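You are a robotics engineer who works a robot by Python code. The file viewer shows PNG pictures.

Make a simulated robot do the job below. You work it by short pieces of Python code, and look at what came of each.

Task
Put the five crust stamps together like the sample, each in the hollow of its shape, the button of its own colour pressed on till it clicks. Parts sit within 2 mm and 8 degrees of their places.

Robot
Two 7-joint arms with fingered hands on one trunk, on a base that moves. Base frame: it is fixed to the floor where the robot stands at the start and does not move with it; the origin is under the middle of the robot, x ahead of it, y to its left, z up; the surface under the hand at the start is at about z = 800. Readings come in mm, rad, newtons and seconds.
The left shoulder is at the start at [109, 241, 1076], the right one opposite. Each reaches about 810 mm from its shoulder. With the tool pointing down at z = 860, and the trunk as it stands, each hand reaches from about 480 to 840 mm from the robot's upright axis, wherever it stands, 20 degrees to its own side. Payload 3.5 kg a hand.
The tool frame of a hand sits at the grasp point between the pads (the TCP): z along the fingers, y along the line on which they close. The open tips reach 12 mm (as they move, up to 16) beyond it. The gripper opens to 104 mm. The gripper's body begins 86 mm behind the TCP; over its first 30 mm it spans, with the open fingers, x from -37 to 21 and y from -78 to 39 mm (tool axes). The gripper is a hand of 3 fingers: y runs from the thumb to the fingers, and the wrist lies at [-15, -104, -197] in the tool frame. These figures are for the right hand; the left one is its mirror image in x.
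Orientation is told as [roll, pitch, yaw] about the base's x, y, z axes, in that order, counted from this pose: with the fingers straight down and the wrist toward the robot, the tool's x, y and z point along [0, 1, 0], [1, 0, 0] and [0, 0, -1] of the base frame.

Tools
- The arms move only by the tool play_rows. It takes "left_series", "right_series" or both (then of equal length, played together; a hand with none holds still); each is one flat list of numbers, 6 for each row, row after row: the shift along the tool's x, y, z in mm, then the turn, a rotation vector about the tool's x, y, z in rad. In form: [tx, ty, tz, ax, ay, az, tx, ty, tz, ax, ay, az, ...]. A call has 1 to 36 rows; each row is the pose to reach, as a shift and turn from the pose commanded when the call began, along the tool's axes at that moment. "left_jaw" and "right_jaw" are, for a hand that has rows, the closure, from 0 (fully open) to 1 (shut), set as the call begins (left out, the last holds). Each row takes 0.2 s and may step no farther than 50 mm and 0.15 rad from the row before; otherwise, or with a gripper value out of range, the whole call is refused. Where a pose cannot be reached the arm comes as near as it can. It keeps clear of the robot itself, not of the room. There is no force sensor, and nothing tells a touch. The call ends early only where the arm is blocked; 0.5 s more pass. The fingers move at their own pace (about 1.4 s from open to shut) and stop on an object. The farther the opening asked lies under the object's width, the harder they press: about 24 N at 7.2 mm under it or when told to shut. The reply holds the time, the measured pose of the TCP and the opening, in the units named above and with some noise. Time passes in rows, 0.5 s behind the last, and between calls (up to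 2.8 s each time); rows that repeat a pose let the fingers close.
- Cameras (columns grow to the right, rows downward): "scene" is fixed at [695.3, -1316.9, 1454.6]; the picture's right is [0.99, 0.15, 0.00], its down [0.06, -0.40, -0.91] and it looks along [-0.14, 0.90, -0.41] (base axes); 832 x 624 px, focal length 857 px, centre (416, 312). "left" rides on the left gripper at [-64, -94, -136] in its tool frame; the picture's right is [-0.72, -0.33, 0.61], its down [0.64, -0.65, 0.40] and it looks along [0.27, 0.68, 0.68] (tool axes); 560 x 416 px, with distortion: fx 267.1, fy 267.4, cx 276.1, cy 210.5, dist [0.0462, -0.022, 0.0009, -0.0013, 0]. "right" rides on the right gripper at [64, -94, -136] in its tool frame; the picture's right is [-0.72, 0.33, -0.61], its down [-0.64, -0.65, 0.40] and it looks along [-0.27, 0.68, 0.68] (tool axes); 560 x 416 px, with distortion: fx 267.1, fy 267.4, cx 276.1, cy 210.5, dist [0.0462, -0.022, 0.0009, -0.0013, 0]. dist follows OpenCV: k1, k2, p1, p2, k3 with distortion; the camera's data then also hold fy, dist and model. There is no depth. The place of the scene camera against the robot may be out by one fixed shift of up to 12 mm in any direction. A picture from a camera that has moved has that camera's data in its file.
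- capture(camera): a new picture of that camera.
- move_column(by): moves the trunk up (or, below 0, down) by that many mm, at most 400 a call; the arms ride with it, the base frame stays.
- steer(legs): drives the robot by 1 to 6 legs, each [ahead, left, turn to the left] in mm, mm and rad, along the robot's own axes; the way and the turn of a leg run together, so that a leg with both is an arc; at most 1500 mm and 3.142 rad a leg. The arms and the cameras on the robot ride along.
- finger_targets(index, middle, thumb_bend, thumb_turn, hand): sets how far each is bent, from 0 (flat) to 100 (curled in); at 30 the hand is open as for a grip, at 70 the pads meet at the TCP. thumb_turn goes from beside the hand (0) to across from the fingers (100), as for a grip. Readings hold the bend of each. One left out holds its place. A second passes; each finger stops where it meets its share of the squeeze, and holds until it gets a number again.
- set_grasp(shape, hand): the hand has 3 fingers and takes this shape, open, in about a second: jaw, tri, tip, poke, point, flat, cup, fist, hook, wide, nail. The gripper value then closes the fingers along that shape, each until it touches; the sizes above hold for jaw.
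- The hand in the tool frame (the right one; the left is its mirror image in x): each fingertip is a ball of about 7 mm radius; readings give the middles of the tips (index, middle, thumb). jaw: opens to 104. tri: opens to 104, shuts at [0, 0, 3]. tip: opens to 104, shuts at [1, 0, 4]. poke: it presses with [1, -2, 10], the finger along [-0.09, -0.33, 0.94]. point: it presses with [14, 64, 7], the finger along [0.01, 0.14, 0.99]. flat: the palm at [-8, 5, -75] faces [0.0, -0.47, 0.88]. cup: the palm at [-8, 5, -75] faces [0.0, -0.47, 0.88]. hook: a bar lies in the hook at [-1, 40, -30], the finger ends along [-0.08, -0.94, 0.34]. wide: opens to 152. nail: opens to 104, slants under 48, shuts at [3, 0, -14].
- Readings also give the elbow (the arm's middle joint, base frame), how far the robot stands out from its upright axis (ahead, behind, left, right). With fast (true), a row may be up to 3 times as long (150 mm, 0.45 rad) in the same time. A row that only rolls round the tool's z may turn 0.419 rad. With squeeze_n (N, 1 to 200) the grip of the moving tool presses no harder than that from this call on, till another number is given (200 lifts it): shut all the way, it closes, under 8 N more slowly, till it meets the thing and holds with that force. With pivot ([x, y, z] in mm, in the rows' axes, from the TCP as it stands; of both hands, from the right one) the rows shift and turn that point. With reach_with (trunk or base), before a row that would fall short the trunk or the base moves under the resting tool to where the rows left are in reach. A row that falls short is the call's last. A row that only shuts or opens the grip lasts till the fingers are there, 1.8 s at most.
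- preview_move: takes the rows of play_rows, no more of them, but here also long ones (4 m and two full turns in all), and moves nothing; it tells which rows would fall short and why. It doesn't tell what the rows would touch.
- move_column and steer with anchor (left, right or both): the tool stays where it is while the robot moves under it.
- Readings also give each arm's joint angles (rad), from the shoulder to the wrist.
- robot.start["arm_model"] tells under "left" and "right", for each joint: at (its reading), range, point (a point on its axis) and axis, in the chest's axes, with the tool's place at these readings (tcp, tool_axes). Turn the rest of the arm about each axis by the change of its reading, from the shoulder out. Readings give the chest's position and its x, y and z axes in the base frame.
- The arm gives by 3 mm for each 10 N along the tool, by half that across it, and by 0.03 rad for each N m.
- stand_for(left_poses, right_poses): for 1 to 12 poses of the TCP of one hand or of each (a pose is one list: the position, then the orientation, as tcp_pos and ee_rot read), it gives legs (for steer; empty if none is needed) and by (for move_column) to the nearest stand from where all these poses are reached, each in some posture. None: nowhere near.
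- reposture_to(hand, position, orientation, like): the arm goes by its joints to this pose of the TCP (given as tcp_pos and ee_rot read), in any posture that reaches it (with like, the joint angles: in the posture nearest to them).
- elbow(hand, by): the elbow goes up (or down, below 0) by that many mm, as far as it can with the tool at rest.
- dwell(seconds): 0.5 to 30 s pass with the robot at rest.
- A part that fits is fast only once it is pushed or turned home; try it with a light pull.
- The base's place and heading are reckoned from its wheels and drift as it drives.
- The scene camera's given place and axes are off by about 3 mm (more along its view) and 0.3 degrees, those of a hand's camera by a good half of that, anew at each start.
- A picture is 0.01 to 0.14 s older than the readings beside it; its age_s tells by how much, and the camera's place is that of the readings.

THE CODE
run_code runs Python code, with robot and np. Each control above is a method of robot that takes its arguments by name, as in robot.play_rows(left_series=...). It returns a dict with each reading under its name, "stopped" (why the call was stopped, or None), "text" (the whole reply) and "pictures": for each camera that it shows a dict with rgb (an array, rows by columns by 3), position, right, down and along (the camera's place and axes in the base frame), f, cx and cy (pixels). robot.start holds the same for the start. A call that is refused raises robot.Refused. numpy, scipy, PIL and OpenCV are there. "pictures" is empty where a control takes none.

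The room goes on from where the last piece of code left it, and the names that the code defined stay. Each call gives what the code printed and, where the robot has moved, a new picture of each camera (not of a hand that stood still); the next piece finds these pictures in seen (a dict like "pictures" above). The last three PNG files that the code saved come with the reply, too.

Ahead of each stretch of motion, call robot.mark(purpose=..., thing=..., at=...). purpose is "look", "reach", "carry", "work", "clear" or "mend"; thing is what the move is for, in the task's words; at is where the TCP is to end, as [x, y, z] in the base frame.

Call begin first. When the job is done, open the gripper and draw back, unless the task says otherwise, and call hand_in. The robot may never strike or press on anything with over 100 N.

Request:
begin()

```text
The code runs in /workdir/runs/start0.
clock: 0.0
left_tcp_pos: [560.4, 80.6, 1210.8]
left_ee_rot: [0.001, 0.0, -0.001]
left_finger_gap: 103.6
left_shape: jaw
left_bend: [30.0, 30.0, 30.0, 97.0]
left_fingertips: [[-6.0, 57.5, 2.9], [11.3, 59.3, 3.7], [0.1, -59.0, 1.4]]
left_joint angles: [2.239, 0.208, -0.965, 1.264, 1.152, -2.011, 0.892]
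left_elbow: [379.4, 281.1, 1210.9]
right_tcp_pos: [391.0, -230.6, 1093.0]
right_ee_rot: [0.0, 0.0, 0.0]
right_finger_gap: 103.7
right_shape: jaw
right_bend: [30.0, 30.0, 30.0, 97.0]
right_fingertips: [[6.2, 57.5, 3.0], [-11.4, 58.6, 3.8], [-0.2, -59.3, 1.8]]
right_joint angles: [2.047, 0.986, -0.819, 2.346, 1.682, -2.011, 1.299]
right_elbow: [284.5, -480.6, 1137.5]
trunk travel left (down, up): [-175.0, 579.0]
robot x, y, heading: [-0.2, 1.6, 0.002]
stands out: [638.0, 240.0, 356.0, 552.0]
chest position: [89.0, 0.6, 1081.6]
chest axes: [[0.9685, 0.0, -0.2489], [0.0, 1.0, 0.0], [0.2489, 0.0, 0.9685]]
at 0 s; pictures: scene, right, left
```

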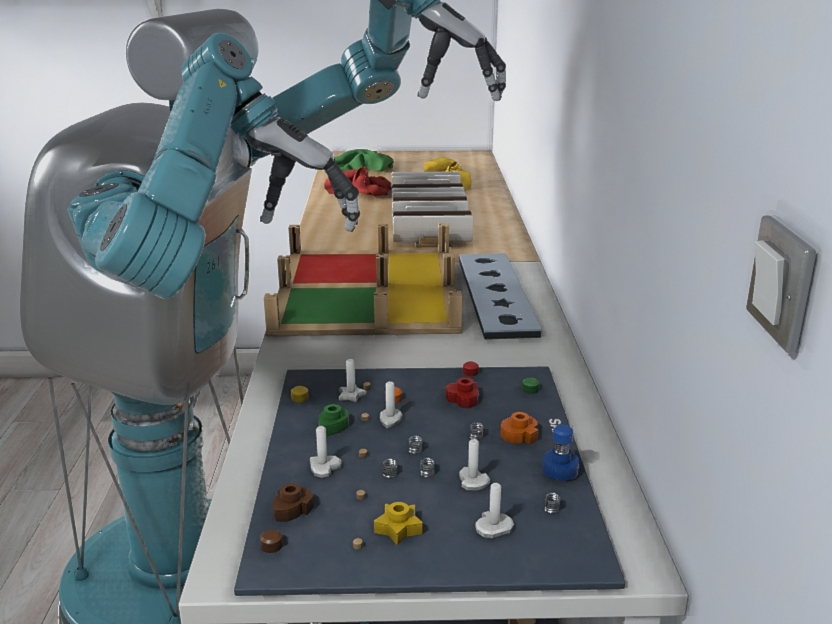

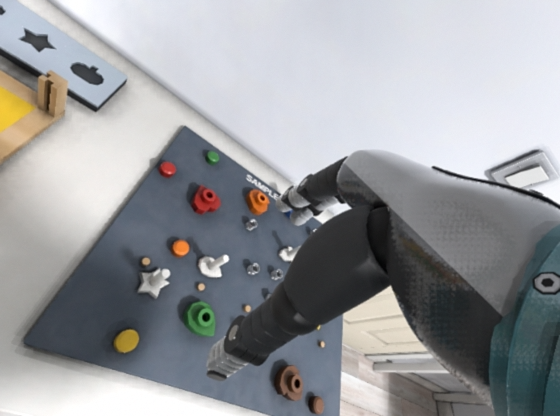

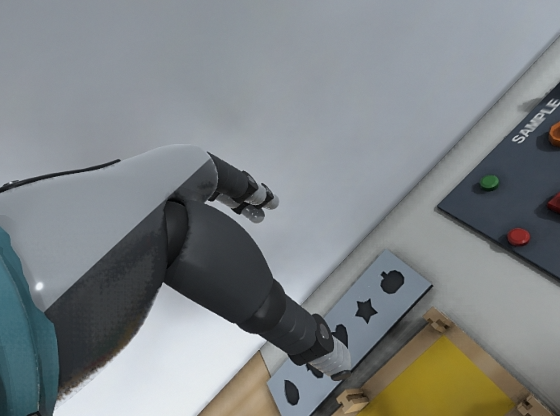

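```python
from PIL import Image
import cv2, os
print(os.getcwd())
print(robot.start.keys())
for k,v in robot.start.items():
    if k not in ('pictures','text'): print(k,v)
P0=robot.start['pictures']
for k,v in P0.items():
    print(k,{a:b for a,b in v.items() if a!='rgb'})
def crop(p,box,s,name):
    im=Image.fromarray(p['rgb'] if isinstance(p,dict) else p).crop(box)
    im=im.resize((int(im.width*s),int(im.height*s)),Image.LANCZOS); im.save(name); return name
crop(P0['scene'],(230,340,440,600),5,'a.png')
crop(P0['scene'],(420,340,630,600),5,'b.png')
crop(P0['scene'],(420,230,580,360),7,'c.png')
```

```text
/workdir/runs/start0
dict_keys(['stopped', 'text', 'clock', 'left_tcp_pos', 'left_ee_rot', 'left_finger_gap', 'left_shape', 'left_bend', 'left_fingertips', 'left_joint angles', 'left_elbow', 'right_tcp_pos', 'right_ee_rot', 'right_finger_gap', 'right_shape', 'right_bend', 'right_fingertips', 'right_joint angles', 'right_elbow', 'trunk travel left (down, up)', 'robot x, y, heading', 'stands out', 'chest position', 'chest axes', 'pictures', 'arm_model'])
stopped None
clock 0.0
left_tcp_pos [560.4, 80.6, 1210.8]
left_ee_rot [0.001, 0.0, -0.001]
left_finger_gap 103.6
left_shape jaw
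left_bend [30.0, 30.0, 30.0, 97.0]
left_fingertips [[-6.0, 57.5, 2.9], [11.3, 59.3, 3.7], [0.1, -59.0, 1.4]]
left_joint angles [2.239, 0.208, -0.965, 1.264, 1.152, -2.011, 0.892]
left_elbow [379.4, 281.1, 1210.9]
right_tcp_pos [391.0, -230.6, 1093.0]
right_ee_rot [0.0, 0.0, 0.0]
right_finger_gap 103.7
right_shape jaw
right_bend [30.0, 30.0, 30.0, 97.0]
right_fingertips [[6.2, 57.5, 3.0], [-11.4, 58.6, 3.8], [-0.2, -59.3, 1.8]]
right_joint angles [2.047, 0.986, -0.819, 2.346, 1.682, -2.011, 1.299]
right_elbow [284.5, -480.6, 1137.5]
trunk travel left (down, up) [-175.0, 579.0]
robot x, y, heading [-0.2, 1.6, 0.002]
stands out [638.0, 240.0, 356.0, 552.0]
chest position [89.0, 0.6, 1081.6]
chest axes [[0.9685, 0.0, -0.2489], [0.0, 1.0, 0.0], [0.2489, 0.0, 0.9685]]
arm_model {'left': {'at': [2.23891, 0.20735, -0.96429, 1.26327, 1.15192, -2.0101, 0.89134], 'range': [[-1.15192, 2.96706], [-0.40143, 2.56563], [-2.56563, 2.56563], [0.03491, 2.51327], [-2.86234, 2.86234], [-2.00713, 2.00713], [-3.00197, 3.00197]], 'point': [[20.0, 173.5, 0.0], [20.0, 240.5, 0.0], [89.5, 259.1, 54.9], [245.3, 279.5, 198.7], [270.3, 229.4, 273.7], [274.6, 96.1, 408.1], [317.5, 96.1, 373.8]], 'axis': [[0.0, -1.0, 0.0], [-0.6195, 0.0, 0.785], [-0.7682, -0.2059, -0.6063], [0.6012, -0.5577, -0.5723], [-0.0225, 0.7041, -0.7098], [-0.4853, -0.6284, -0.608], [-0.7815, -0.0001, 0.6239]], 'slides': [False, False, False, False, False, False, False], 'tcp': [424.8, 81.0, 243.0], 'tool_axes': [[-0.0001, 1.0, 0.0], [0.9686, 0.0001, 0.2487], [0.2487, 0.0, -0.9686]]}, 'right': {'at': [2.04779, 0.98541, -0.81926, 2.34642, 1.6832, -2.00992, 1.29887], 'range': [[-1.15192, 2.96706], [-0.40143, 2.56563], [-2.56563, 2.56563], [0.03491, 2.51327], [-2.86234, 2.86234], [-2.00713, 2.00713], [-3.00197, 3.00197]], 'point':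 [[20.0, -173.5, 0.0], [20.0, -240.5, 0.0], [64.4, -315.9, 22.9], [174.6, -480.3, 102.0], [173.1, -411.6, 165.5], [138.8, -246.6, 251.7], [181.8, -246.6, 217.4]], 'axis': [[0.0, -1.0, 0.0], [0.4591, 0.0, -0.8884], [0.4908, -0.8335, 0.2536], [-0.841, -0.3772, 0.3878], [-0.1812, 0.8718, 0.4551], [0.6009, -0.2681, 0.753], [0.7817, 0.0003, -0.6237]], 'slides': [False, False, False, False, False, False, False], 'tcp': [289.0, -231.4, 86.6], 'tool_axes': [[-0.0005, 1.0, -0.0002], [0.9685, 0.0005, 0.2489], [0.2489, -0.0001, -0.9685]]}}
scene {'position': array([  695.3, -1316.9,  1454.6]), 'right': array([0.9883, 0.1526, 0.    ]), 'down': array([ 0.0623, -0.4032, -0.913 ]), 'along': array([-0.1393,  0.9023, -0.408 ]), 'f': 857.2, 'cx': 416.0, 'cy': 312.0, 'age_s': 0.116}
right {'position': array([ 295.7, -167.5, 1230.4]), 'right': array([ 0.327 , -0.7206,  0.6113]), 'down': array([-0.6539, -0.6395, -0.4042]), 'along': array([ 0.6822, -0.2676, -0.6804]), 'f': 267.1, 'cx': 276.1, 'cy': 210.5, 'fy': 267.4, 'dist': array([ 0.0462, -0.022 ,  0.0009, -0.0013,  0.    ]), 'model': 'radial', 'age_s': 0.024}
left {'position': array([ 466.8,   15.5, 1347. ]), 'right': array([-0.3259, -0.7192, -0.6137]), 'down': array([-0.6531,  0.6406, -0.4039]), 'along': array([ 0.6836,  0.2692, -0.6784]), 'f': 267.1, 'cx': 276.1, 'cy': 210.5, 'fy': 267.4, 'dist': array([ 0.0462, -0.022 ,  0.0009, -0.0013,  0.    ]), 'model': 'radial', 'age_s': 0.037}
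at 0 s; pictures: a.png, b.png, c.png
```

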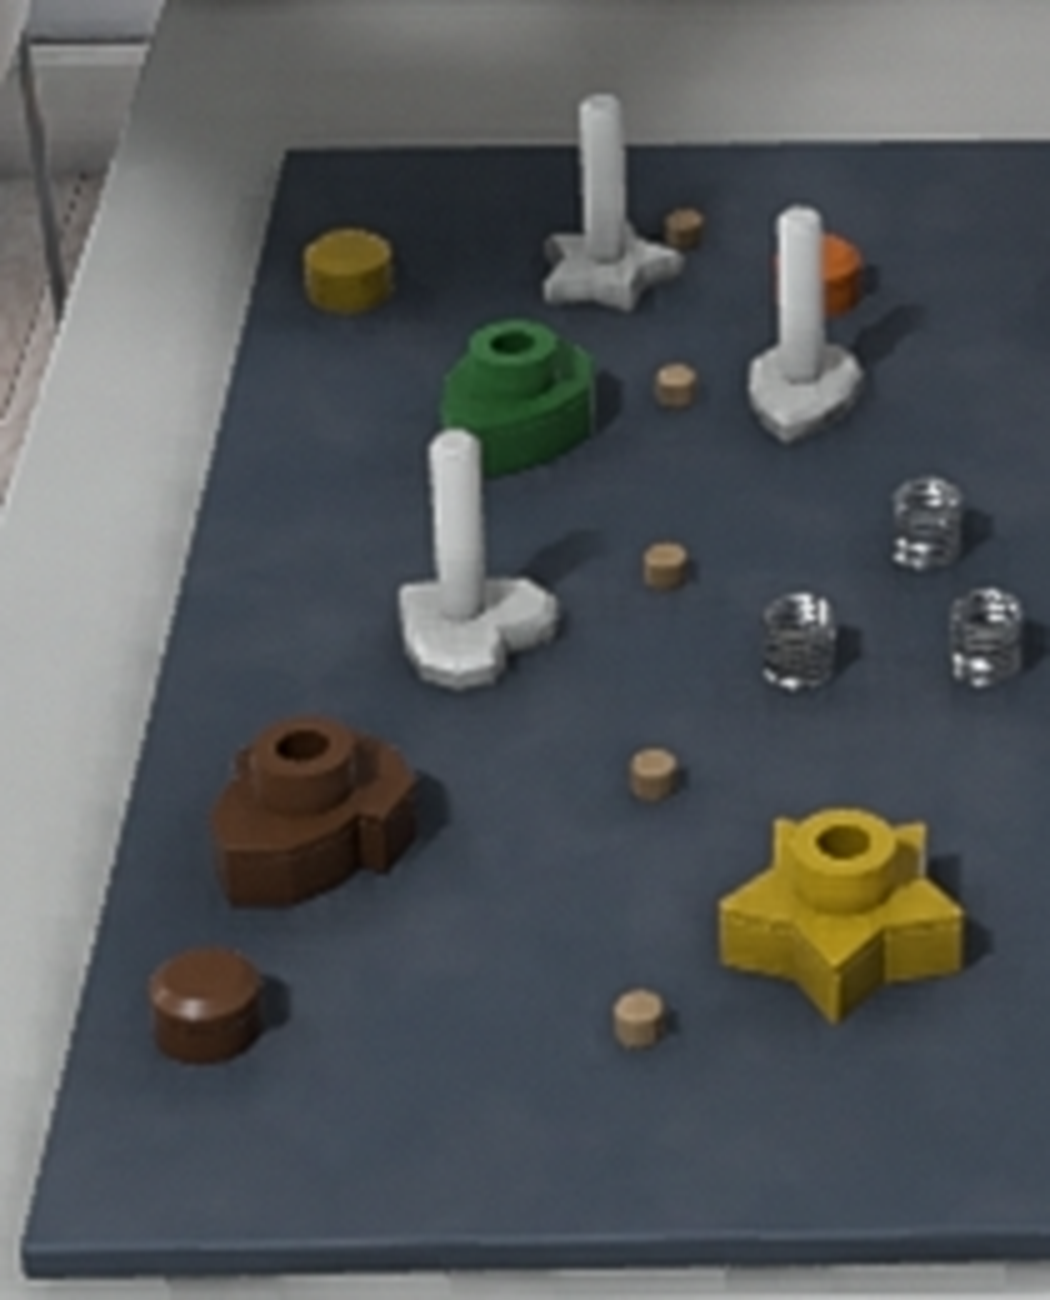

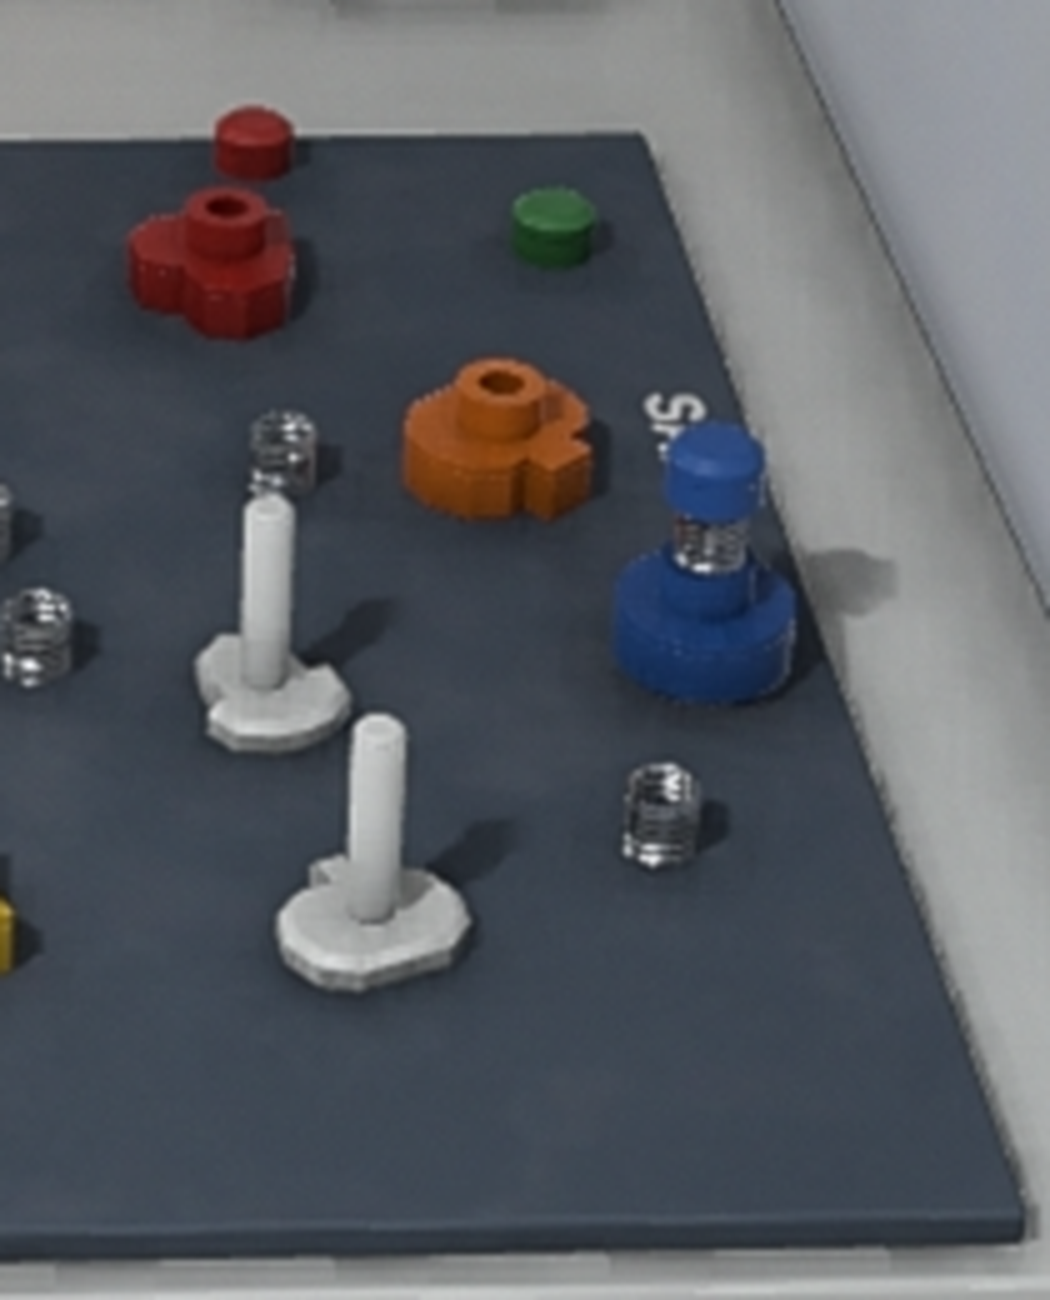

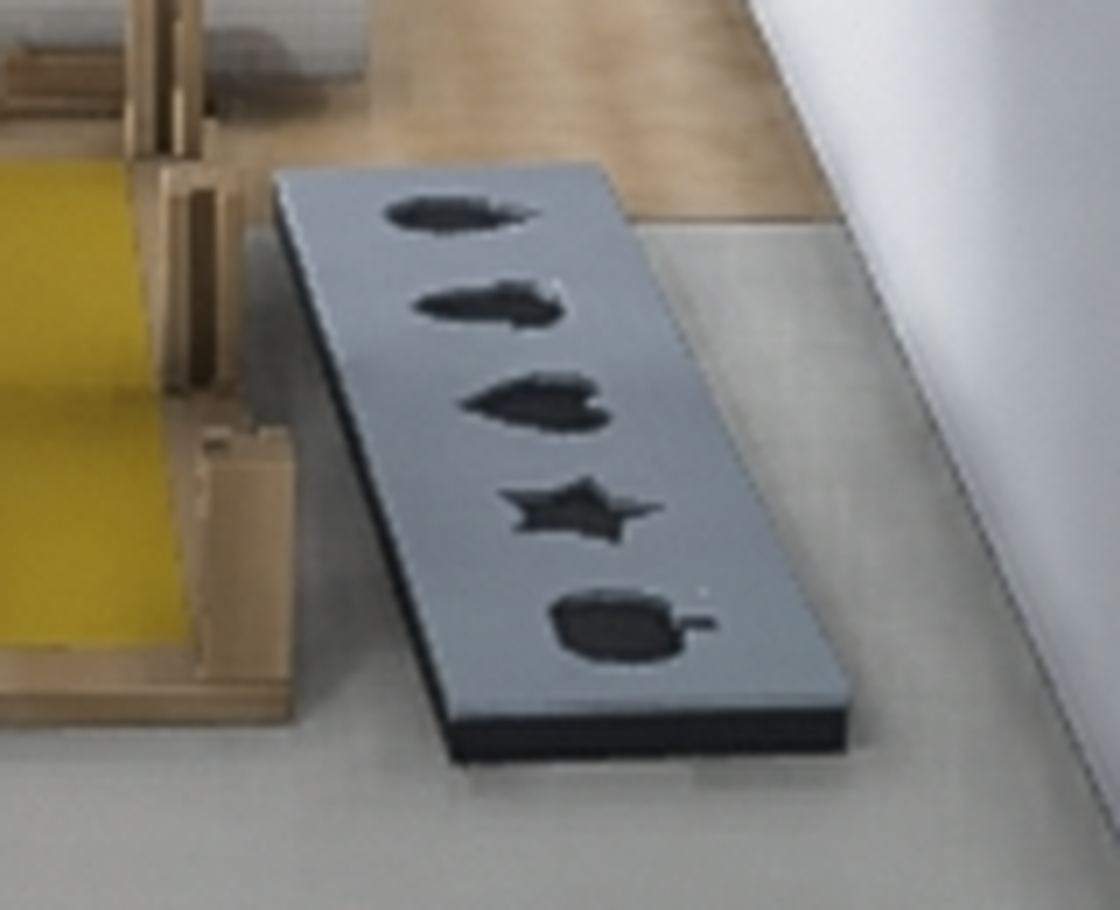

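```python
import time
def camR(p): return np.array([p['right'],p['down'],p['along']],float)
def Kd(p):
    K=np.array([[p['f'],0,p['cx']],[0,p.get('fy',p['f']),p['cy']],[0,0,1.]])
    d=np.array(p.get('dist',np.zeros(5)),float)
    return K,d
def proj(p,X):
    X=np.asarray(X,float); sh=X.shape[:-1]
    Xc=(X.reshape(-1,3)-p['position'])@camR(p).T
    x=Xc[:,0]/Xc[:,2]; y=Xc[:,1]/Xc[:,2]
    K,d=Kd(p); r2=x*x+y*y
    rad=1+d[0]*r2+d[1]*r2*r2+d[4]*r2**3
    xd=x*rad+2*d[2]*x*y+d[3]*(r2+2*x*x); yd=y*rad+d[2]*(r2+2*y*y)+2*d[3]*x*y
    uv=np.stack([K[0,0]*xd+K[0,2],K[1,1]*yd+K[1,2]],-1)
    uv[(Xc[:,2]<=0)|(r2>3.2)]=-1e4
    return uv.reshape(sh+(2,))
def ray(p,uv):
    K,d=Kd(p); uv=np.asarray(uv,float); sh=uv.shape[:-1]
    n=cv2.undistortPointsIter(uv.reshape(-1,1,2),K,d,None,None,(3,50,1e-9)).reshape(-1,2)
    v=np.c_[n,np.ones(len(n))]@camR(p)
    return (v/np.linalg.norm(v,axis=1,keepdims=True)).reshape(sh+(3,))
def back(p,uv,z):
    v=ray(p,uv); t=(z-p['position'][2])/v[...,2]
    return p['position']+v*t[...,None]
def tri(obs):
    A=np.zeros((3,3));b=np.zeros(3)
    for p,uv in obs:
        v=ray(p,uv);M=np.eye(3)-np.outer(v,v);A+=M;b+=M@p['position']
    X=np.linalg.solve(A,b)
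    return X,[np.round(proj(p,X)-uv,1) for p,uv in obs]
def topview(p,x0,x1,y0,y1,z,s,grid=None):
    # x up, y left
    xs=x1-np.arange(int((x1-x0)*s))/s; ys=y1-np.arange(int((y1-y0)*s))/s
    X,Y=np.meshgrid(xs,ys,indexing='ij')
    uv=proj(p,np.stack([X,Y,np.full_like(X,z)],-1)).astype(np.float32)
    im=cv2.remap(np.ascontiguousarray(p['rgb']),uv[...,0],uv[...,1],cv2.INTER_CUBIC)
    im=np.clip(im,0,255).astype(np.uint8)
    if grid:
        for x in np.arange(np.ceil(x0/grid)*grid,x1,grid):
            r=int(round((x1-x)*s)); cv2.line(im,(0,r),(8,r),(255,255,0),1); cv2.putText(im,str(int(x)),(10,r+4),0,0.4,(255,255,0),1)
        for y in np.arange(np.ceil(y0/grid)*grid,y1,grid):
            c=int(round((y1-y)*s)); cv2.line(im,(c,0),(c,8),(255,255,0),1); cv2.putText(im,str(int(y)),(c-14,20),0,0.4,(255,255,0),1)
    return im
def save(im,n): Image.fromarray(np.clip(im,0,255).astype(np.uint8)).save(n)
def cap(c,n=6):
    ps=[robot.capture(camera=c)['pictures'][c] for i in range(n)]
    p=dict(ps[0]); p['rgb']=np.mean([q['rgb'].astype(np.float32) for q in ps],0)
    for k in ('position','right','down','along'): p[k]=np.mean([q[k] for q in ps],0)
    p['all']=ps
    return p
t=time.time()
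r=robot.capture(camera='scene'); print(r['text'],time.time()-t)
S0=cap('scene');R0=cap('right');L0=cap('left'); print(time.time()-t)
for q in R0['all']: print(q['position'],q['along'])
save(topview(S0,250,800,-700,250,803,1.5,50),'a.png')
save(topview(R0,250,800,-700,250,803,1.5,50),'b.png')
save(topview(L0,250,800,-700,250,803,1.5,50),'c.png')
```

```text
taken 1.6881022453308105
14.932103395462036
[ 295.7 -167.5 1230.4] [ 0.6822 -0.2676 -0.6804]
[ 295.7 -167.5 1230.4] [ 0.6822 -0.2676 -0.6804]
[ 295.7 -167.5 1230.4] [ 0.6822 -0.2676 -0.6804]
[ 295.7 -167.5 1230.4] [ 0.6822 -0.2676 -0.6804]
[ 295.7 -167.5 1230.4] [ 0.6822 -0.2676 -0.6804]
[ 295.7 -167.5 1230.4] [ 0.6822 -0.2676 -0.6804]
at 0 s; pictures: a.png, b.png, c.png
```

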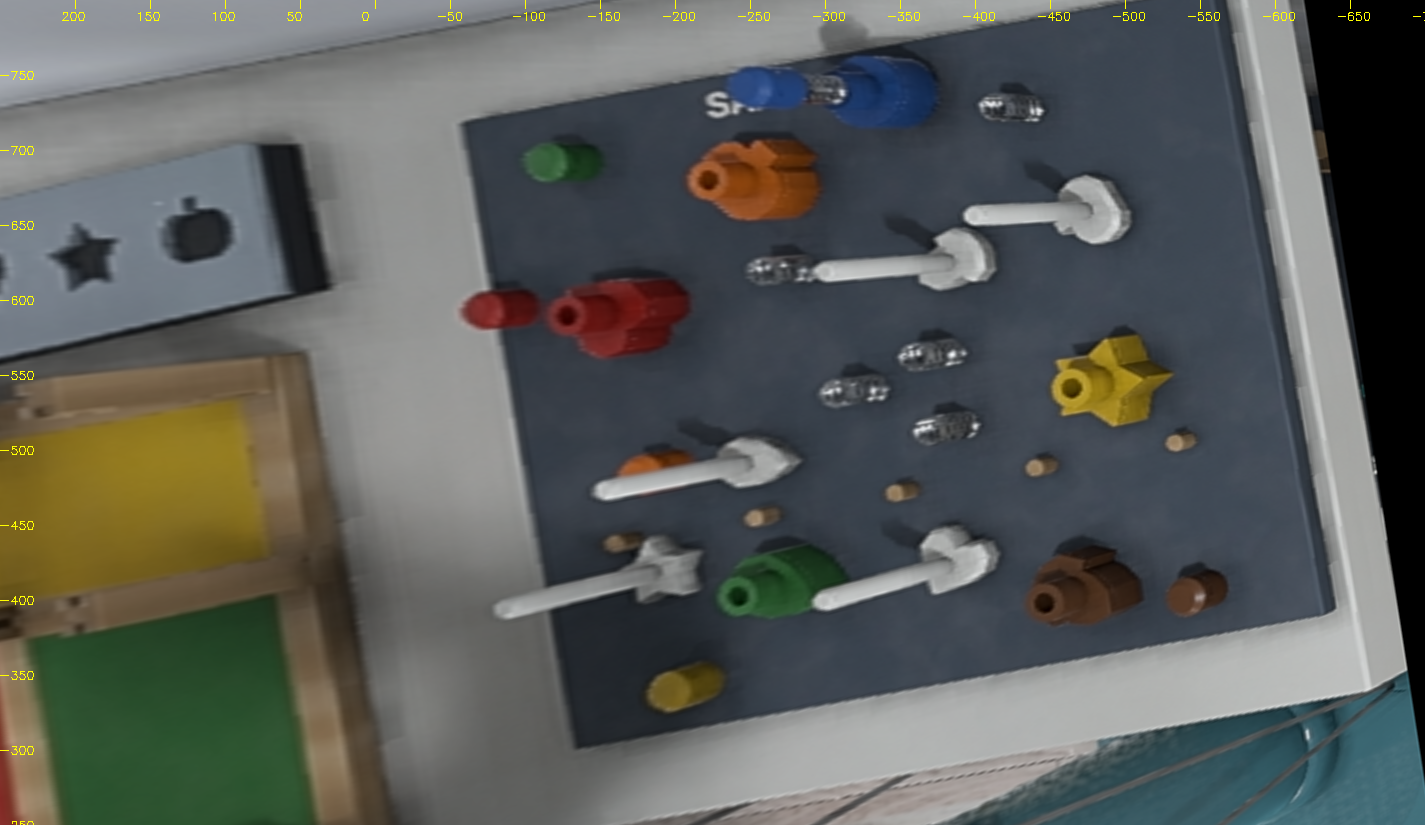

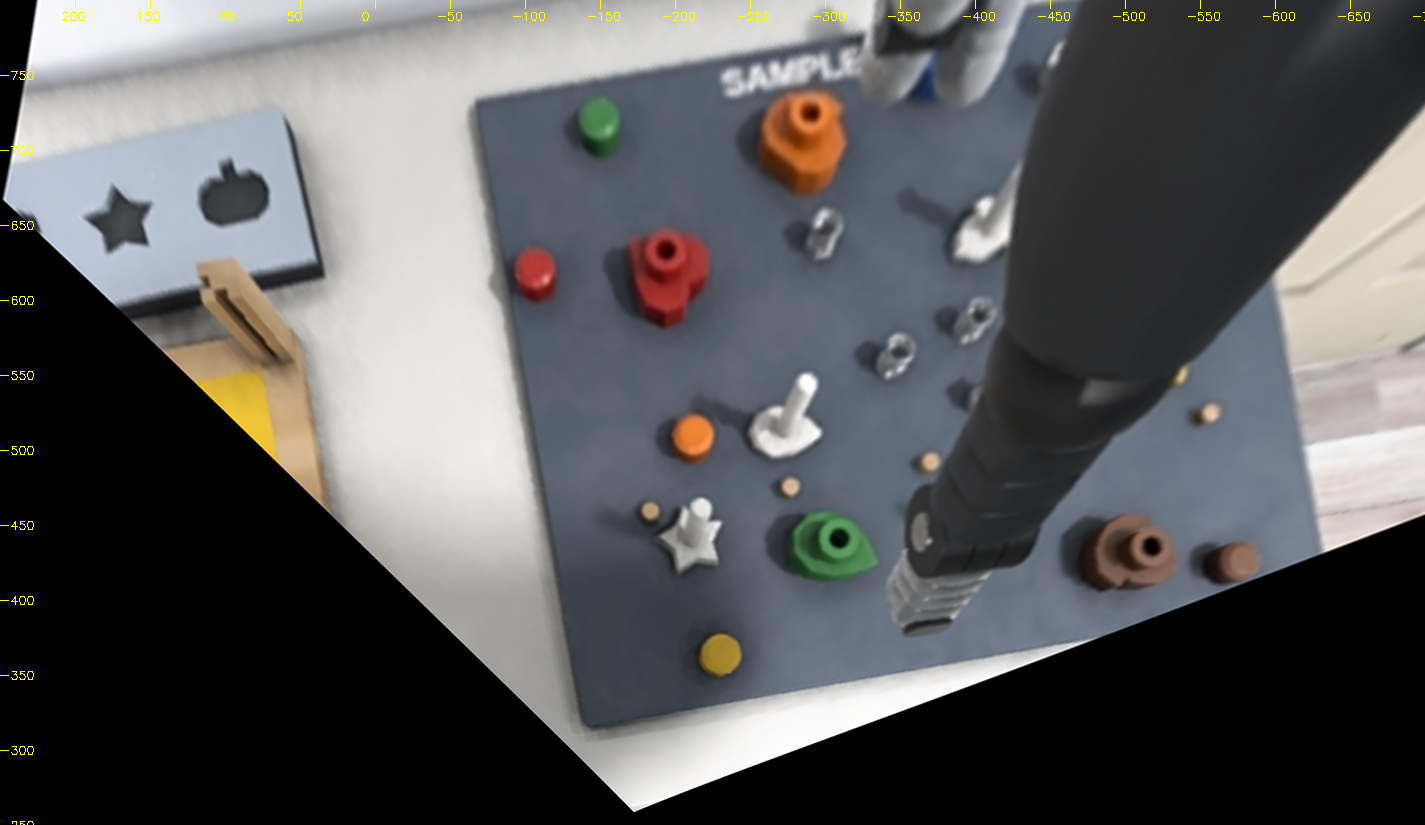

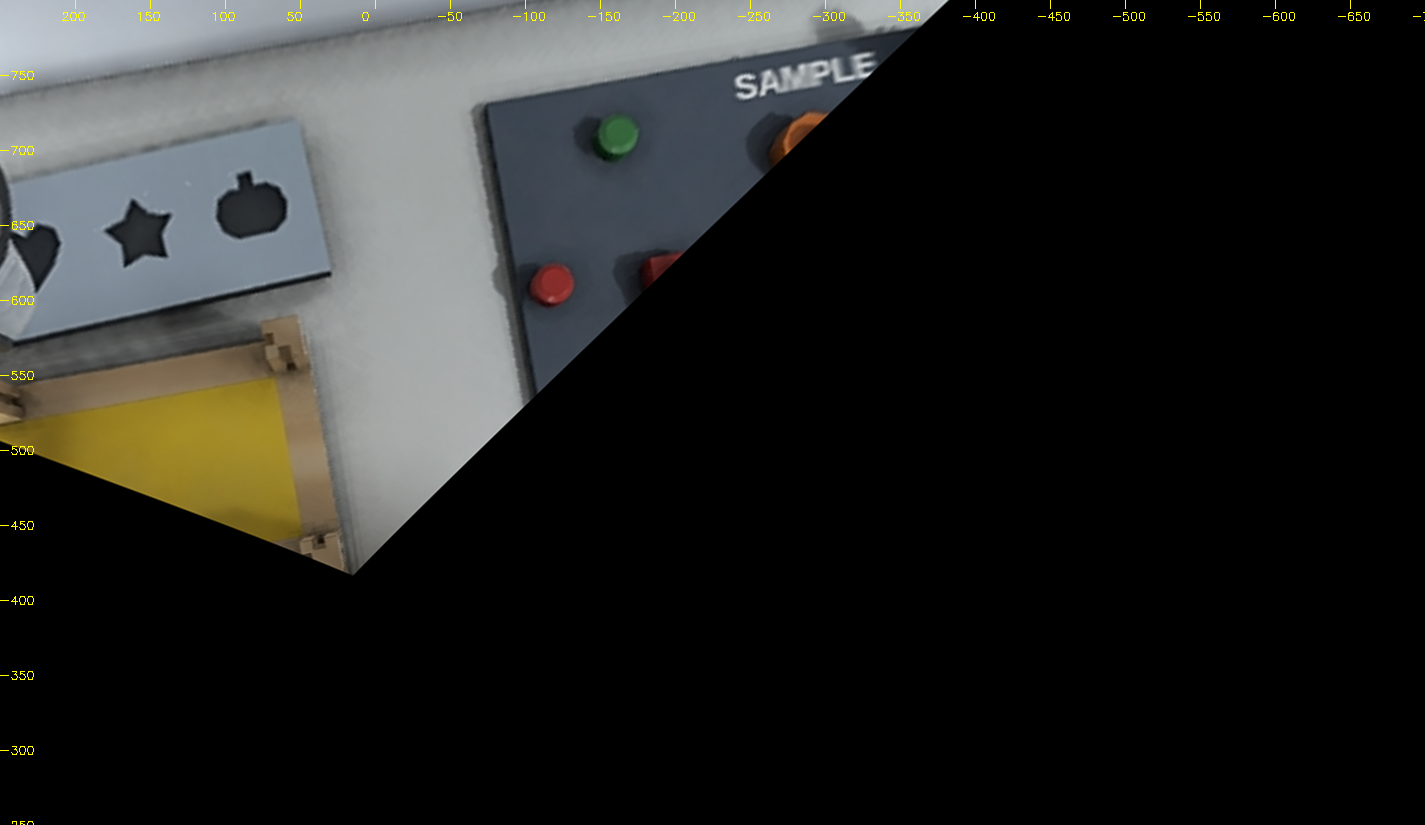

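```python
def crop(p,box,s,name=None,ticks=10,gamma=1.0):
    a=p['rgb'] if isinstance(p,dict) else p
    x0,y0,x1,y1=box
    W,H=int((x1-x0)*s),int((y1-y0)*s)
    M=np.array([[1/s,0,x0],[0,1/s,y0]])
    im=cv2.warpAffine(np.asarray(a,np.float32),M,(W,H),flags=cv2.INTER_CUBIC|cv2.WARP_INVERSE_MAP)
    im=(255*(np.clip(im,0,255)/255)**gamma).astype(np.uint8)
    if ticks:
        for x in range(int(np.ceil(x0/ticks)*ticks),int(x1),ticks):
            c=int(round((x-x0)*s)); cv2.line(im,(c,0),(c,8),(255,255,0),1); cv2.putText(im,str(x),(c-12,20),0,0.4,(255,255,0),1)
        for y in range(int(np.ceil(y0/ticks)*ticks),int(y1),ticks):
            c=int(round((y-y0)*s)); cv2.line(im,(0,c),(8,c),(255,255,0),1); cv2.putText(im,str(y),(10,c+4),0,0.4,(255,255,0),1)
    if name: save(im,name)
    return im
print(np.std([q['rgb'].astype(float) for q in S0['all']],0).mean(),np.std([q['rgb'].astype(float) for q in R0['all']],0).mean())
crop(S0,(455,400,595,545),9,'a.png',gamma=0.8);
crop(S0,(250,345,450,560),6,'b.png',gamma=0.8);
crop(R0,(0,0,350,416),3.3,'c.png',ticks=20);
```

```text
0.6630888345413145 6.930113594698846
at 0 s; pictures: a.png, b.png, c.png
```

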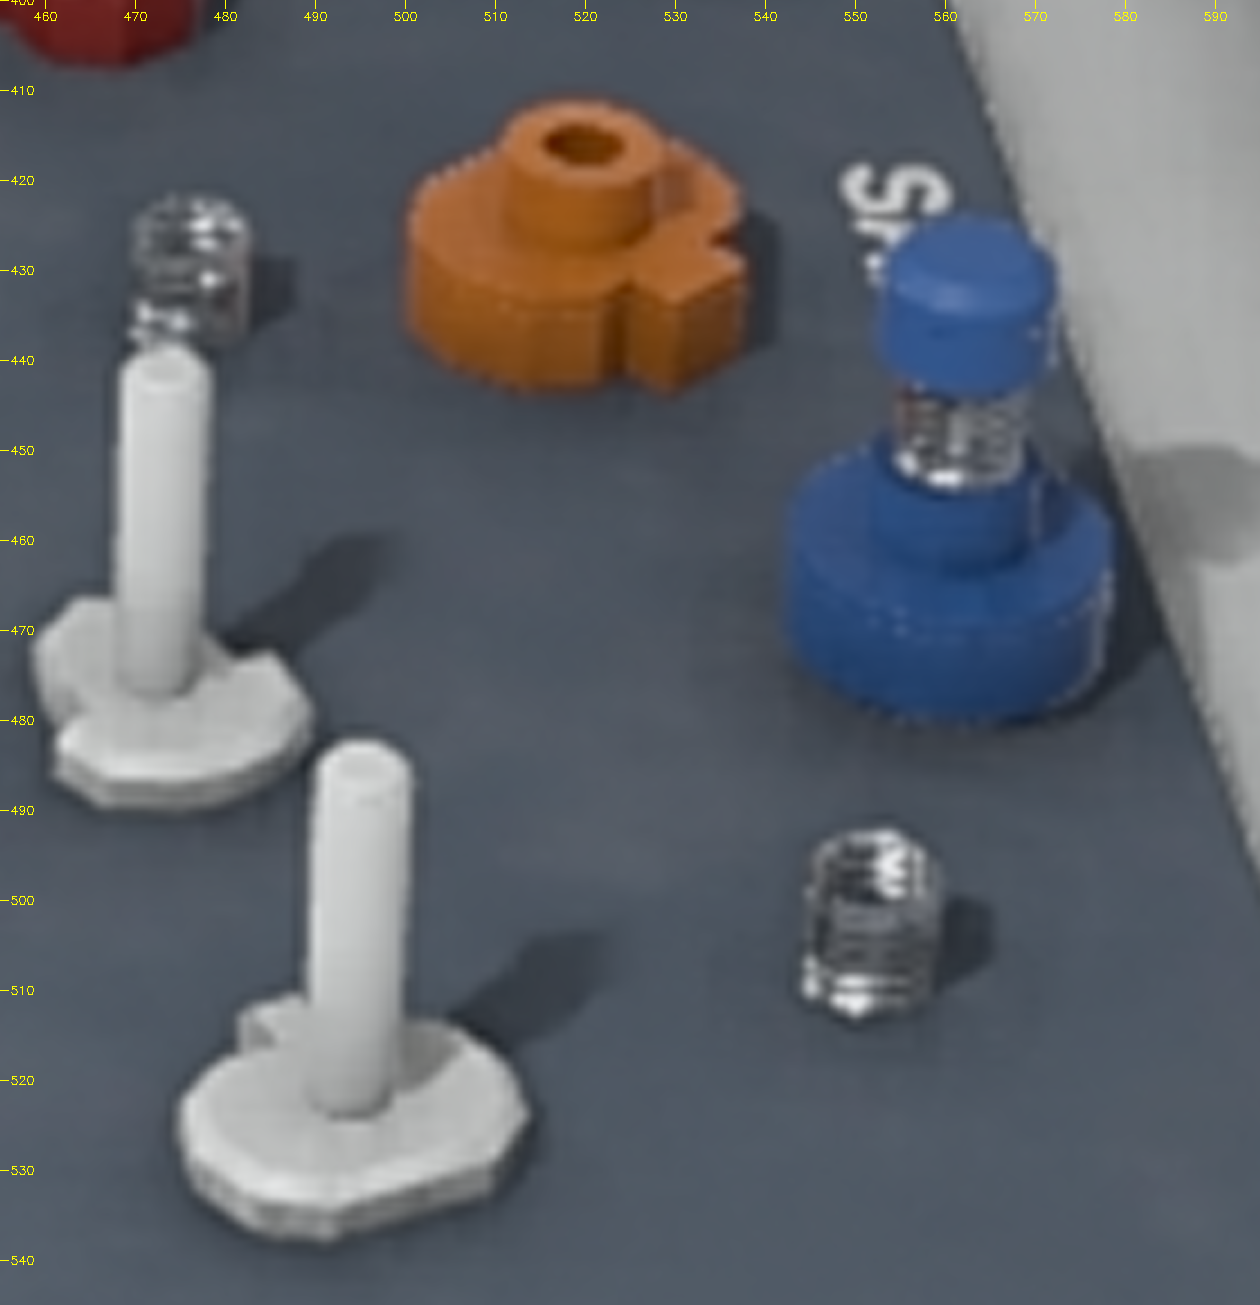

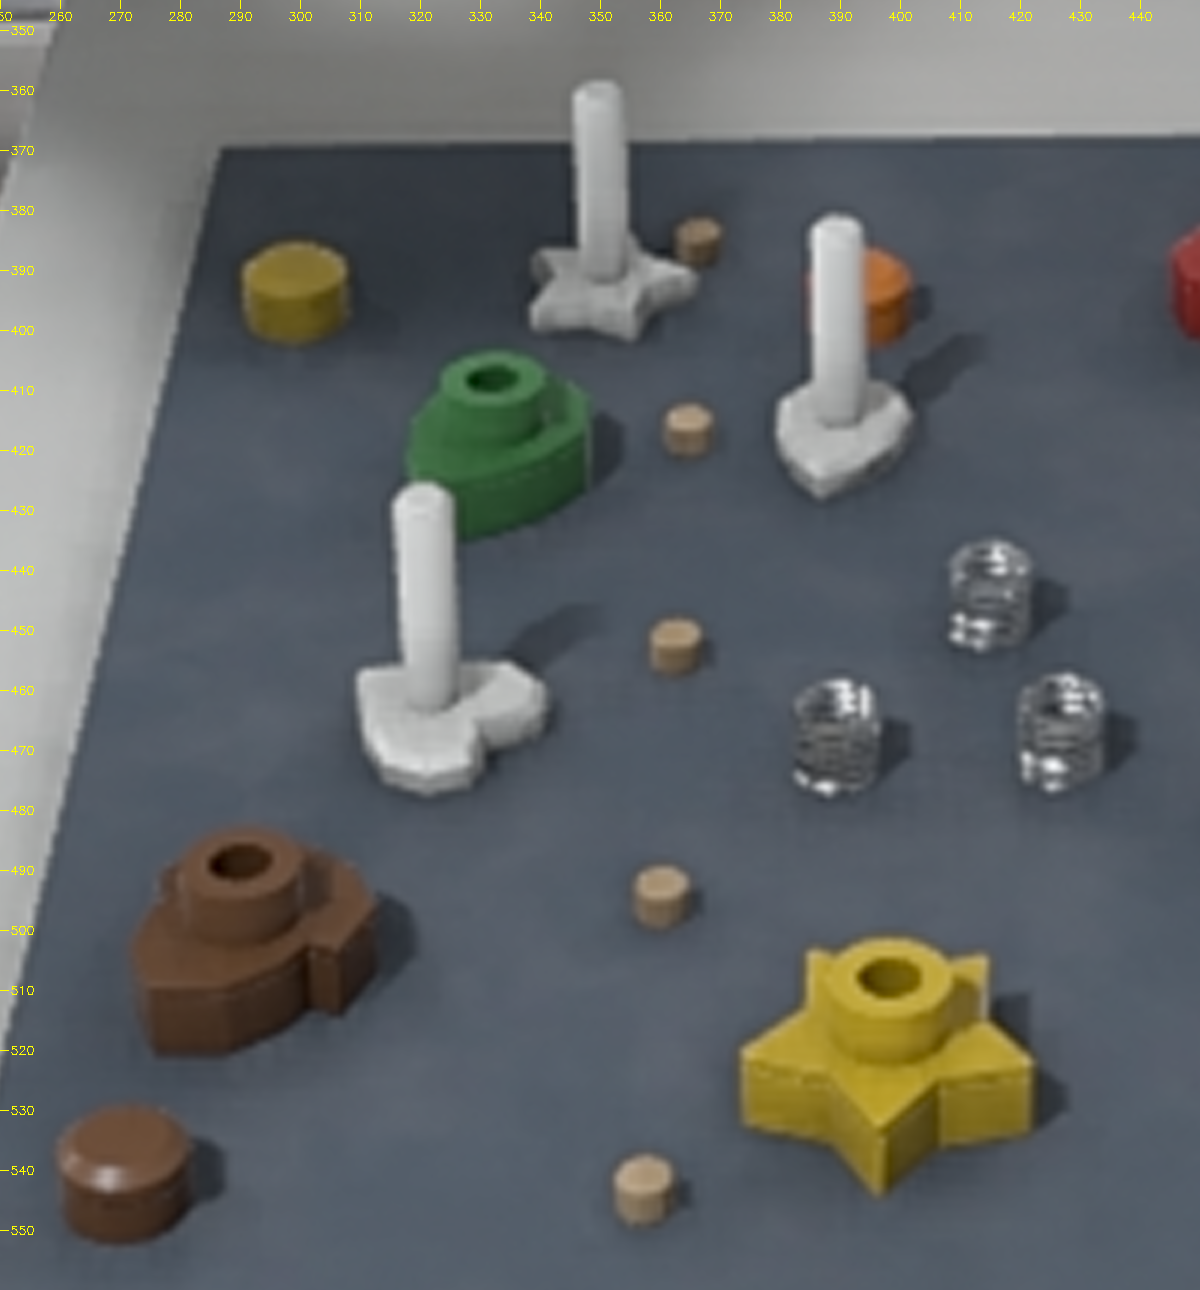

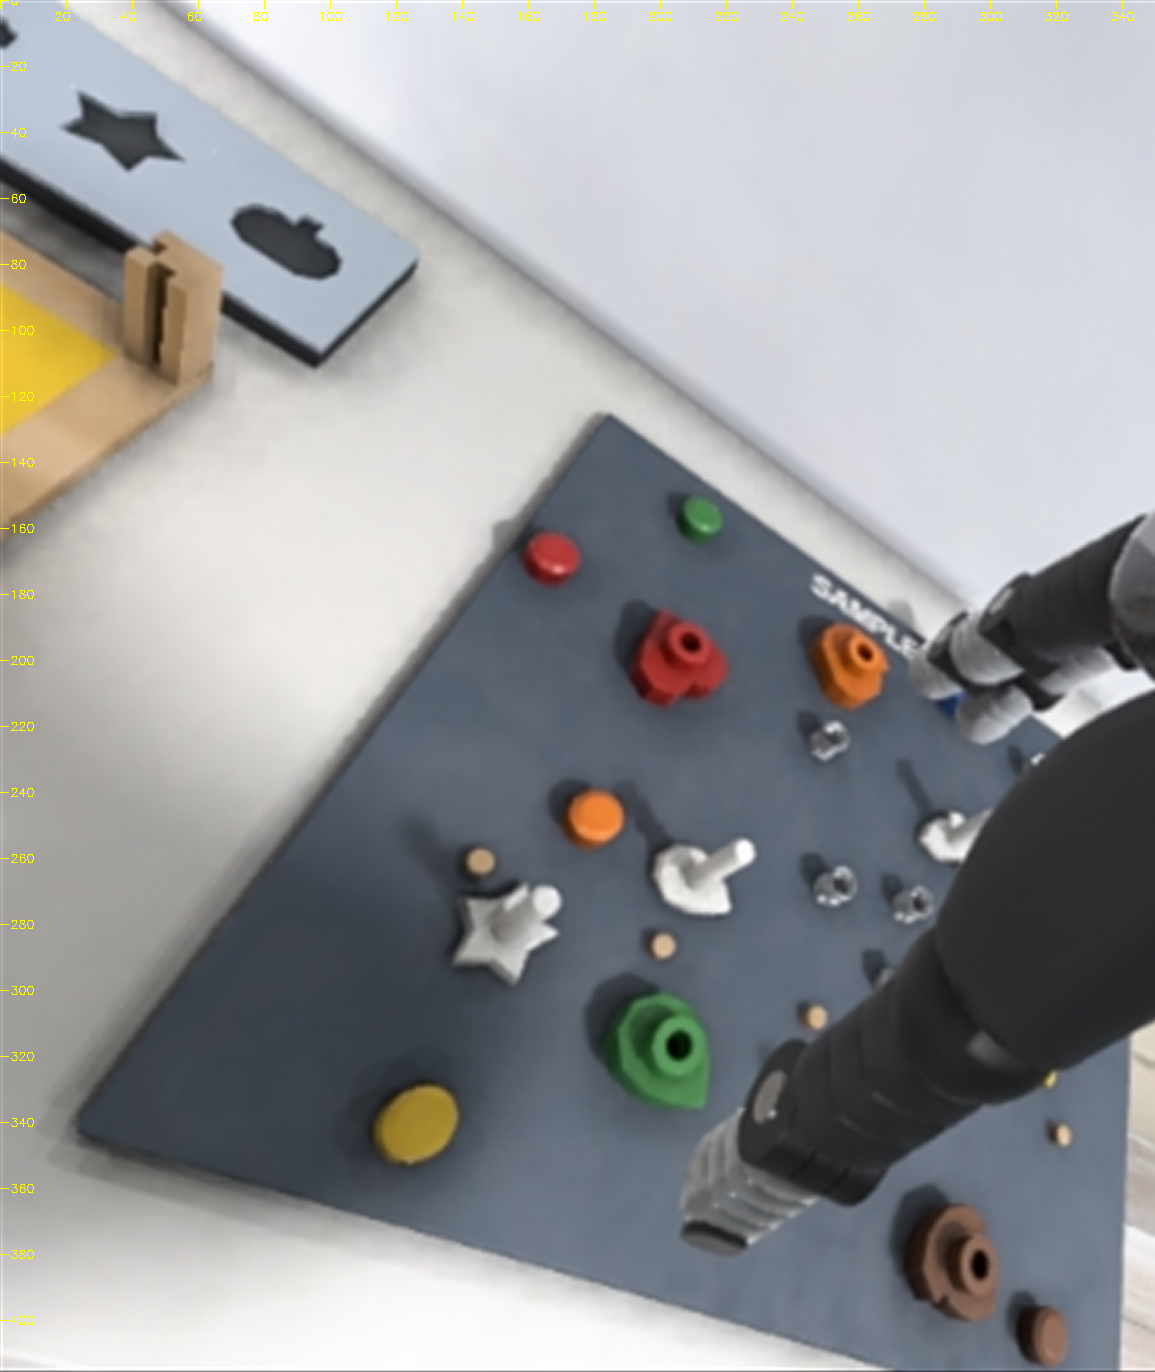

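```python
pts={'star stem':((349.5,360.5),(165,273)),'leaf stem':((389.5,383),(225,257.5)),'green hole':((332,408),(205.8,317)),
'orange hole':((519.7,416),(261.5,197.8)),'brown hole':((290,488.7),(296.8,383.5)),'mat nl':((286.8,369.5),(24,341)),'peg1':((366.3,383.7),(145.5,261)),'peg2':((364.7,414.7),(201,286.5)),
'peg5':((357.3,540.5),(322,344)),'ybtn':((299.3,390),(126,340.5)),'mat fl':((548.3,366.5),(184.5,125)),'tray c1':((541.3,330.5),(126.5,79)),'tray c2':((484,332.5),(95.5,107))}
for k,(a,b) in pts.items():
    X,e=tri([(S0,np.array(a)),(R0,np.array(b))]); print(k,X.round(1),e)
crop(L0,(250,220,460,416),6,'a.png');
crop(L0,(400,80,560,290),6,'b.png');
crop(S0,(450,245,550,345),12,'c.png');
from scipy.spatial.transform import Rotation as Rot
from scipy.optimize import least_squares
AM=robot.start['arm_model']
R_home=np.array([[0,1,0],[1,0,0],[0,0,-1.]]).T
def rpy2R(rpy): return Rot.from_euler('xyz',rpy).as_matrix()@R_home
def R2rpy(R): return Rot.from_matrix(R@R_home.T).as_euler('xyz')
def rodr(a,t):
    a=a/np.linalg.norm(a);K=np.array([[0,-a[2],a[1]],[a[2],0,-a[0]],[-a[1],a[0],0]]);return np.eye(3)+np.sin(t)*K+(1-np.cos(t))*K@K
def fk(h,q,full=False):
    m=AM[h];R=np.eye(3);t=np.zeros(3);P=[];A=[]
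    for i in range(7):
        a=np.array(m['axis'][i]);p=np.array(m['point'][i])
        P.append(R@p+t);A.append(R@a)
        Ri=rodr(a,q[i]-m['at'][i]);t=R@(p-Ri@p)+t;R=R@Ri
    pos=R@np.array(m['tcp'])+t;Rt=R@np.array(m['tool_axes']).T
    return (pos,Rt,np.array(P),np.array(A)) if full else (pos,Rt)
CP=np.array(robot.start['chest position']);CA=np.array(robot.start['chest axes']).T
for h in ('left','right'):
    p,R,P,A=fk(h,robot.start[h+'_joint angles'],True);print(CP+CA@p,R2rpy(CA@R));print((CP+P@CA.T).round())
```

```text
star stem [ 429.5 -210.9  871.2] [array([ 3.3, -1.3]), array([-1.4,  4.1])]
leaf stem [ 500.  -269.1  871.1] [array([ 3. , -1.5]), array([-0.9,  3.1])]
green hole [ 423.5 -298.9  839.9] [array([ 3.5, -1. ]), array([-1. ,  3.9])]
orange hole [ 682.9 -279.4  839.7] [array([ 1.6, -1.4]), array([-0.5,  1.4])]
brown hole [ 419.1 -490.8  837.9] [array([ 4.4, -0.6]), array([-0.1,  3.9])]
mat nl [ 310.9 -143.3  810.1] [array([ 4. , -0.6]), array([-3.4,  6.7])]
peg1 [ 448.1 -184.6  819.4] [array([ 3.1, -1.3]), array([-1.3,  3.6])]
peg2 [ 464.4 -274.4  818.6] [array([ 3.2, -1.2]), array([-0.9,  3.2])]
peg5 [ 512.8 -545.4  816.1] [array([ 4. , -1.1]), array([-0.2,  2.7])]
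ybtn [ 355.2 -228.4  823.4] [array([ 3.4, -0.6]), array([-1.7,  4.7])]
mat fl [720.9 -69.9 811.6] [array([ 1.2, -1.3]), array([-0.4,  1.4])]
tray c1 [705.9  51.4 817.1] [array([ 0.6, -0.7]), array([-0.2,  0.9])]
tray c2 [608.9  31.  816.9] [array([ 1.3, -1.3]), array([-0.5,  2. ])]
[ 560.83812392   81.97392387 1211.07242154] [0.00085236 0.00048879 0.00135458]
[[ 108.  174. 1077.]
 [ 108.  241. 1077.]
 [ 189.  260. 1112.]
 [ 376.  280. 1213.]
 [ 419.  230. 1279.]
 [ 456.   97. 1408.]
 [ 489.   97. 1364.]]
[ 390.68883884 -231.24208816 1093.50735897] [-1.89869789e-04 -2.41648276e-05 -1.58516768e-03]
[[ 108. -173. 1077.]
 [ 108. -240. 1077.]
 [ 157. -315. 1088.]
 [ 283. -480. 1137.]
 [ 298. -411. 1199.]
 [ 286. -246. 1291.]
 [ 319. -246. 1247.]]
at 0 s; pictures: a.png, b.png, c.png
```

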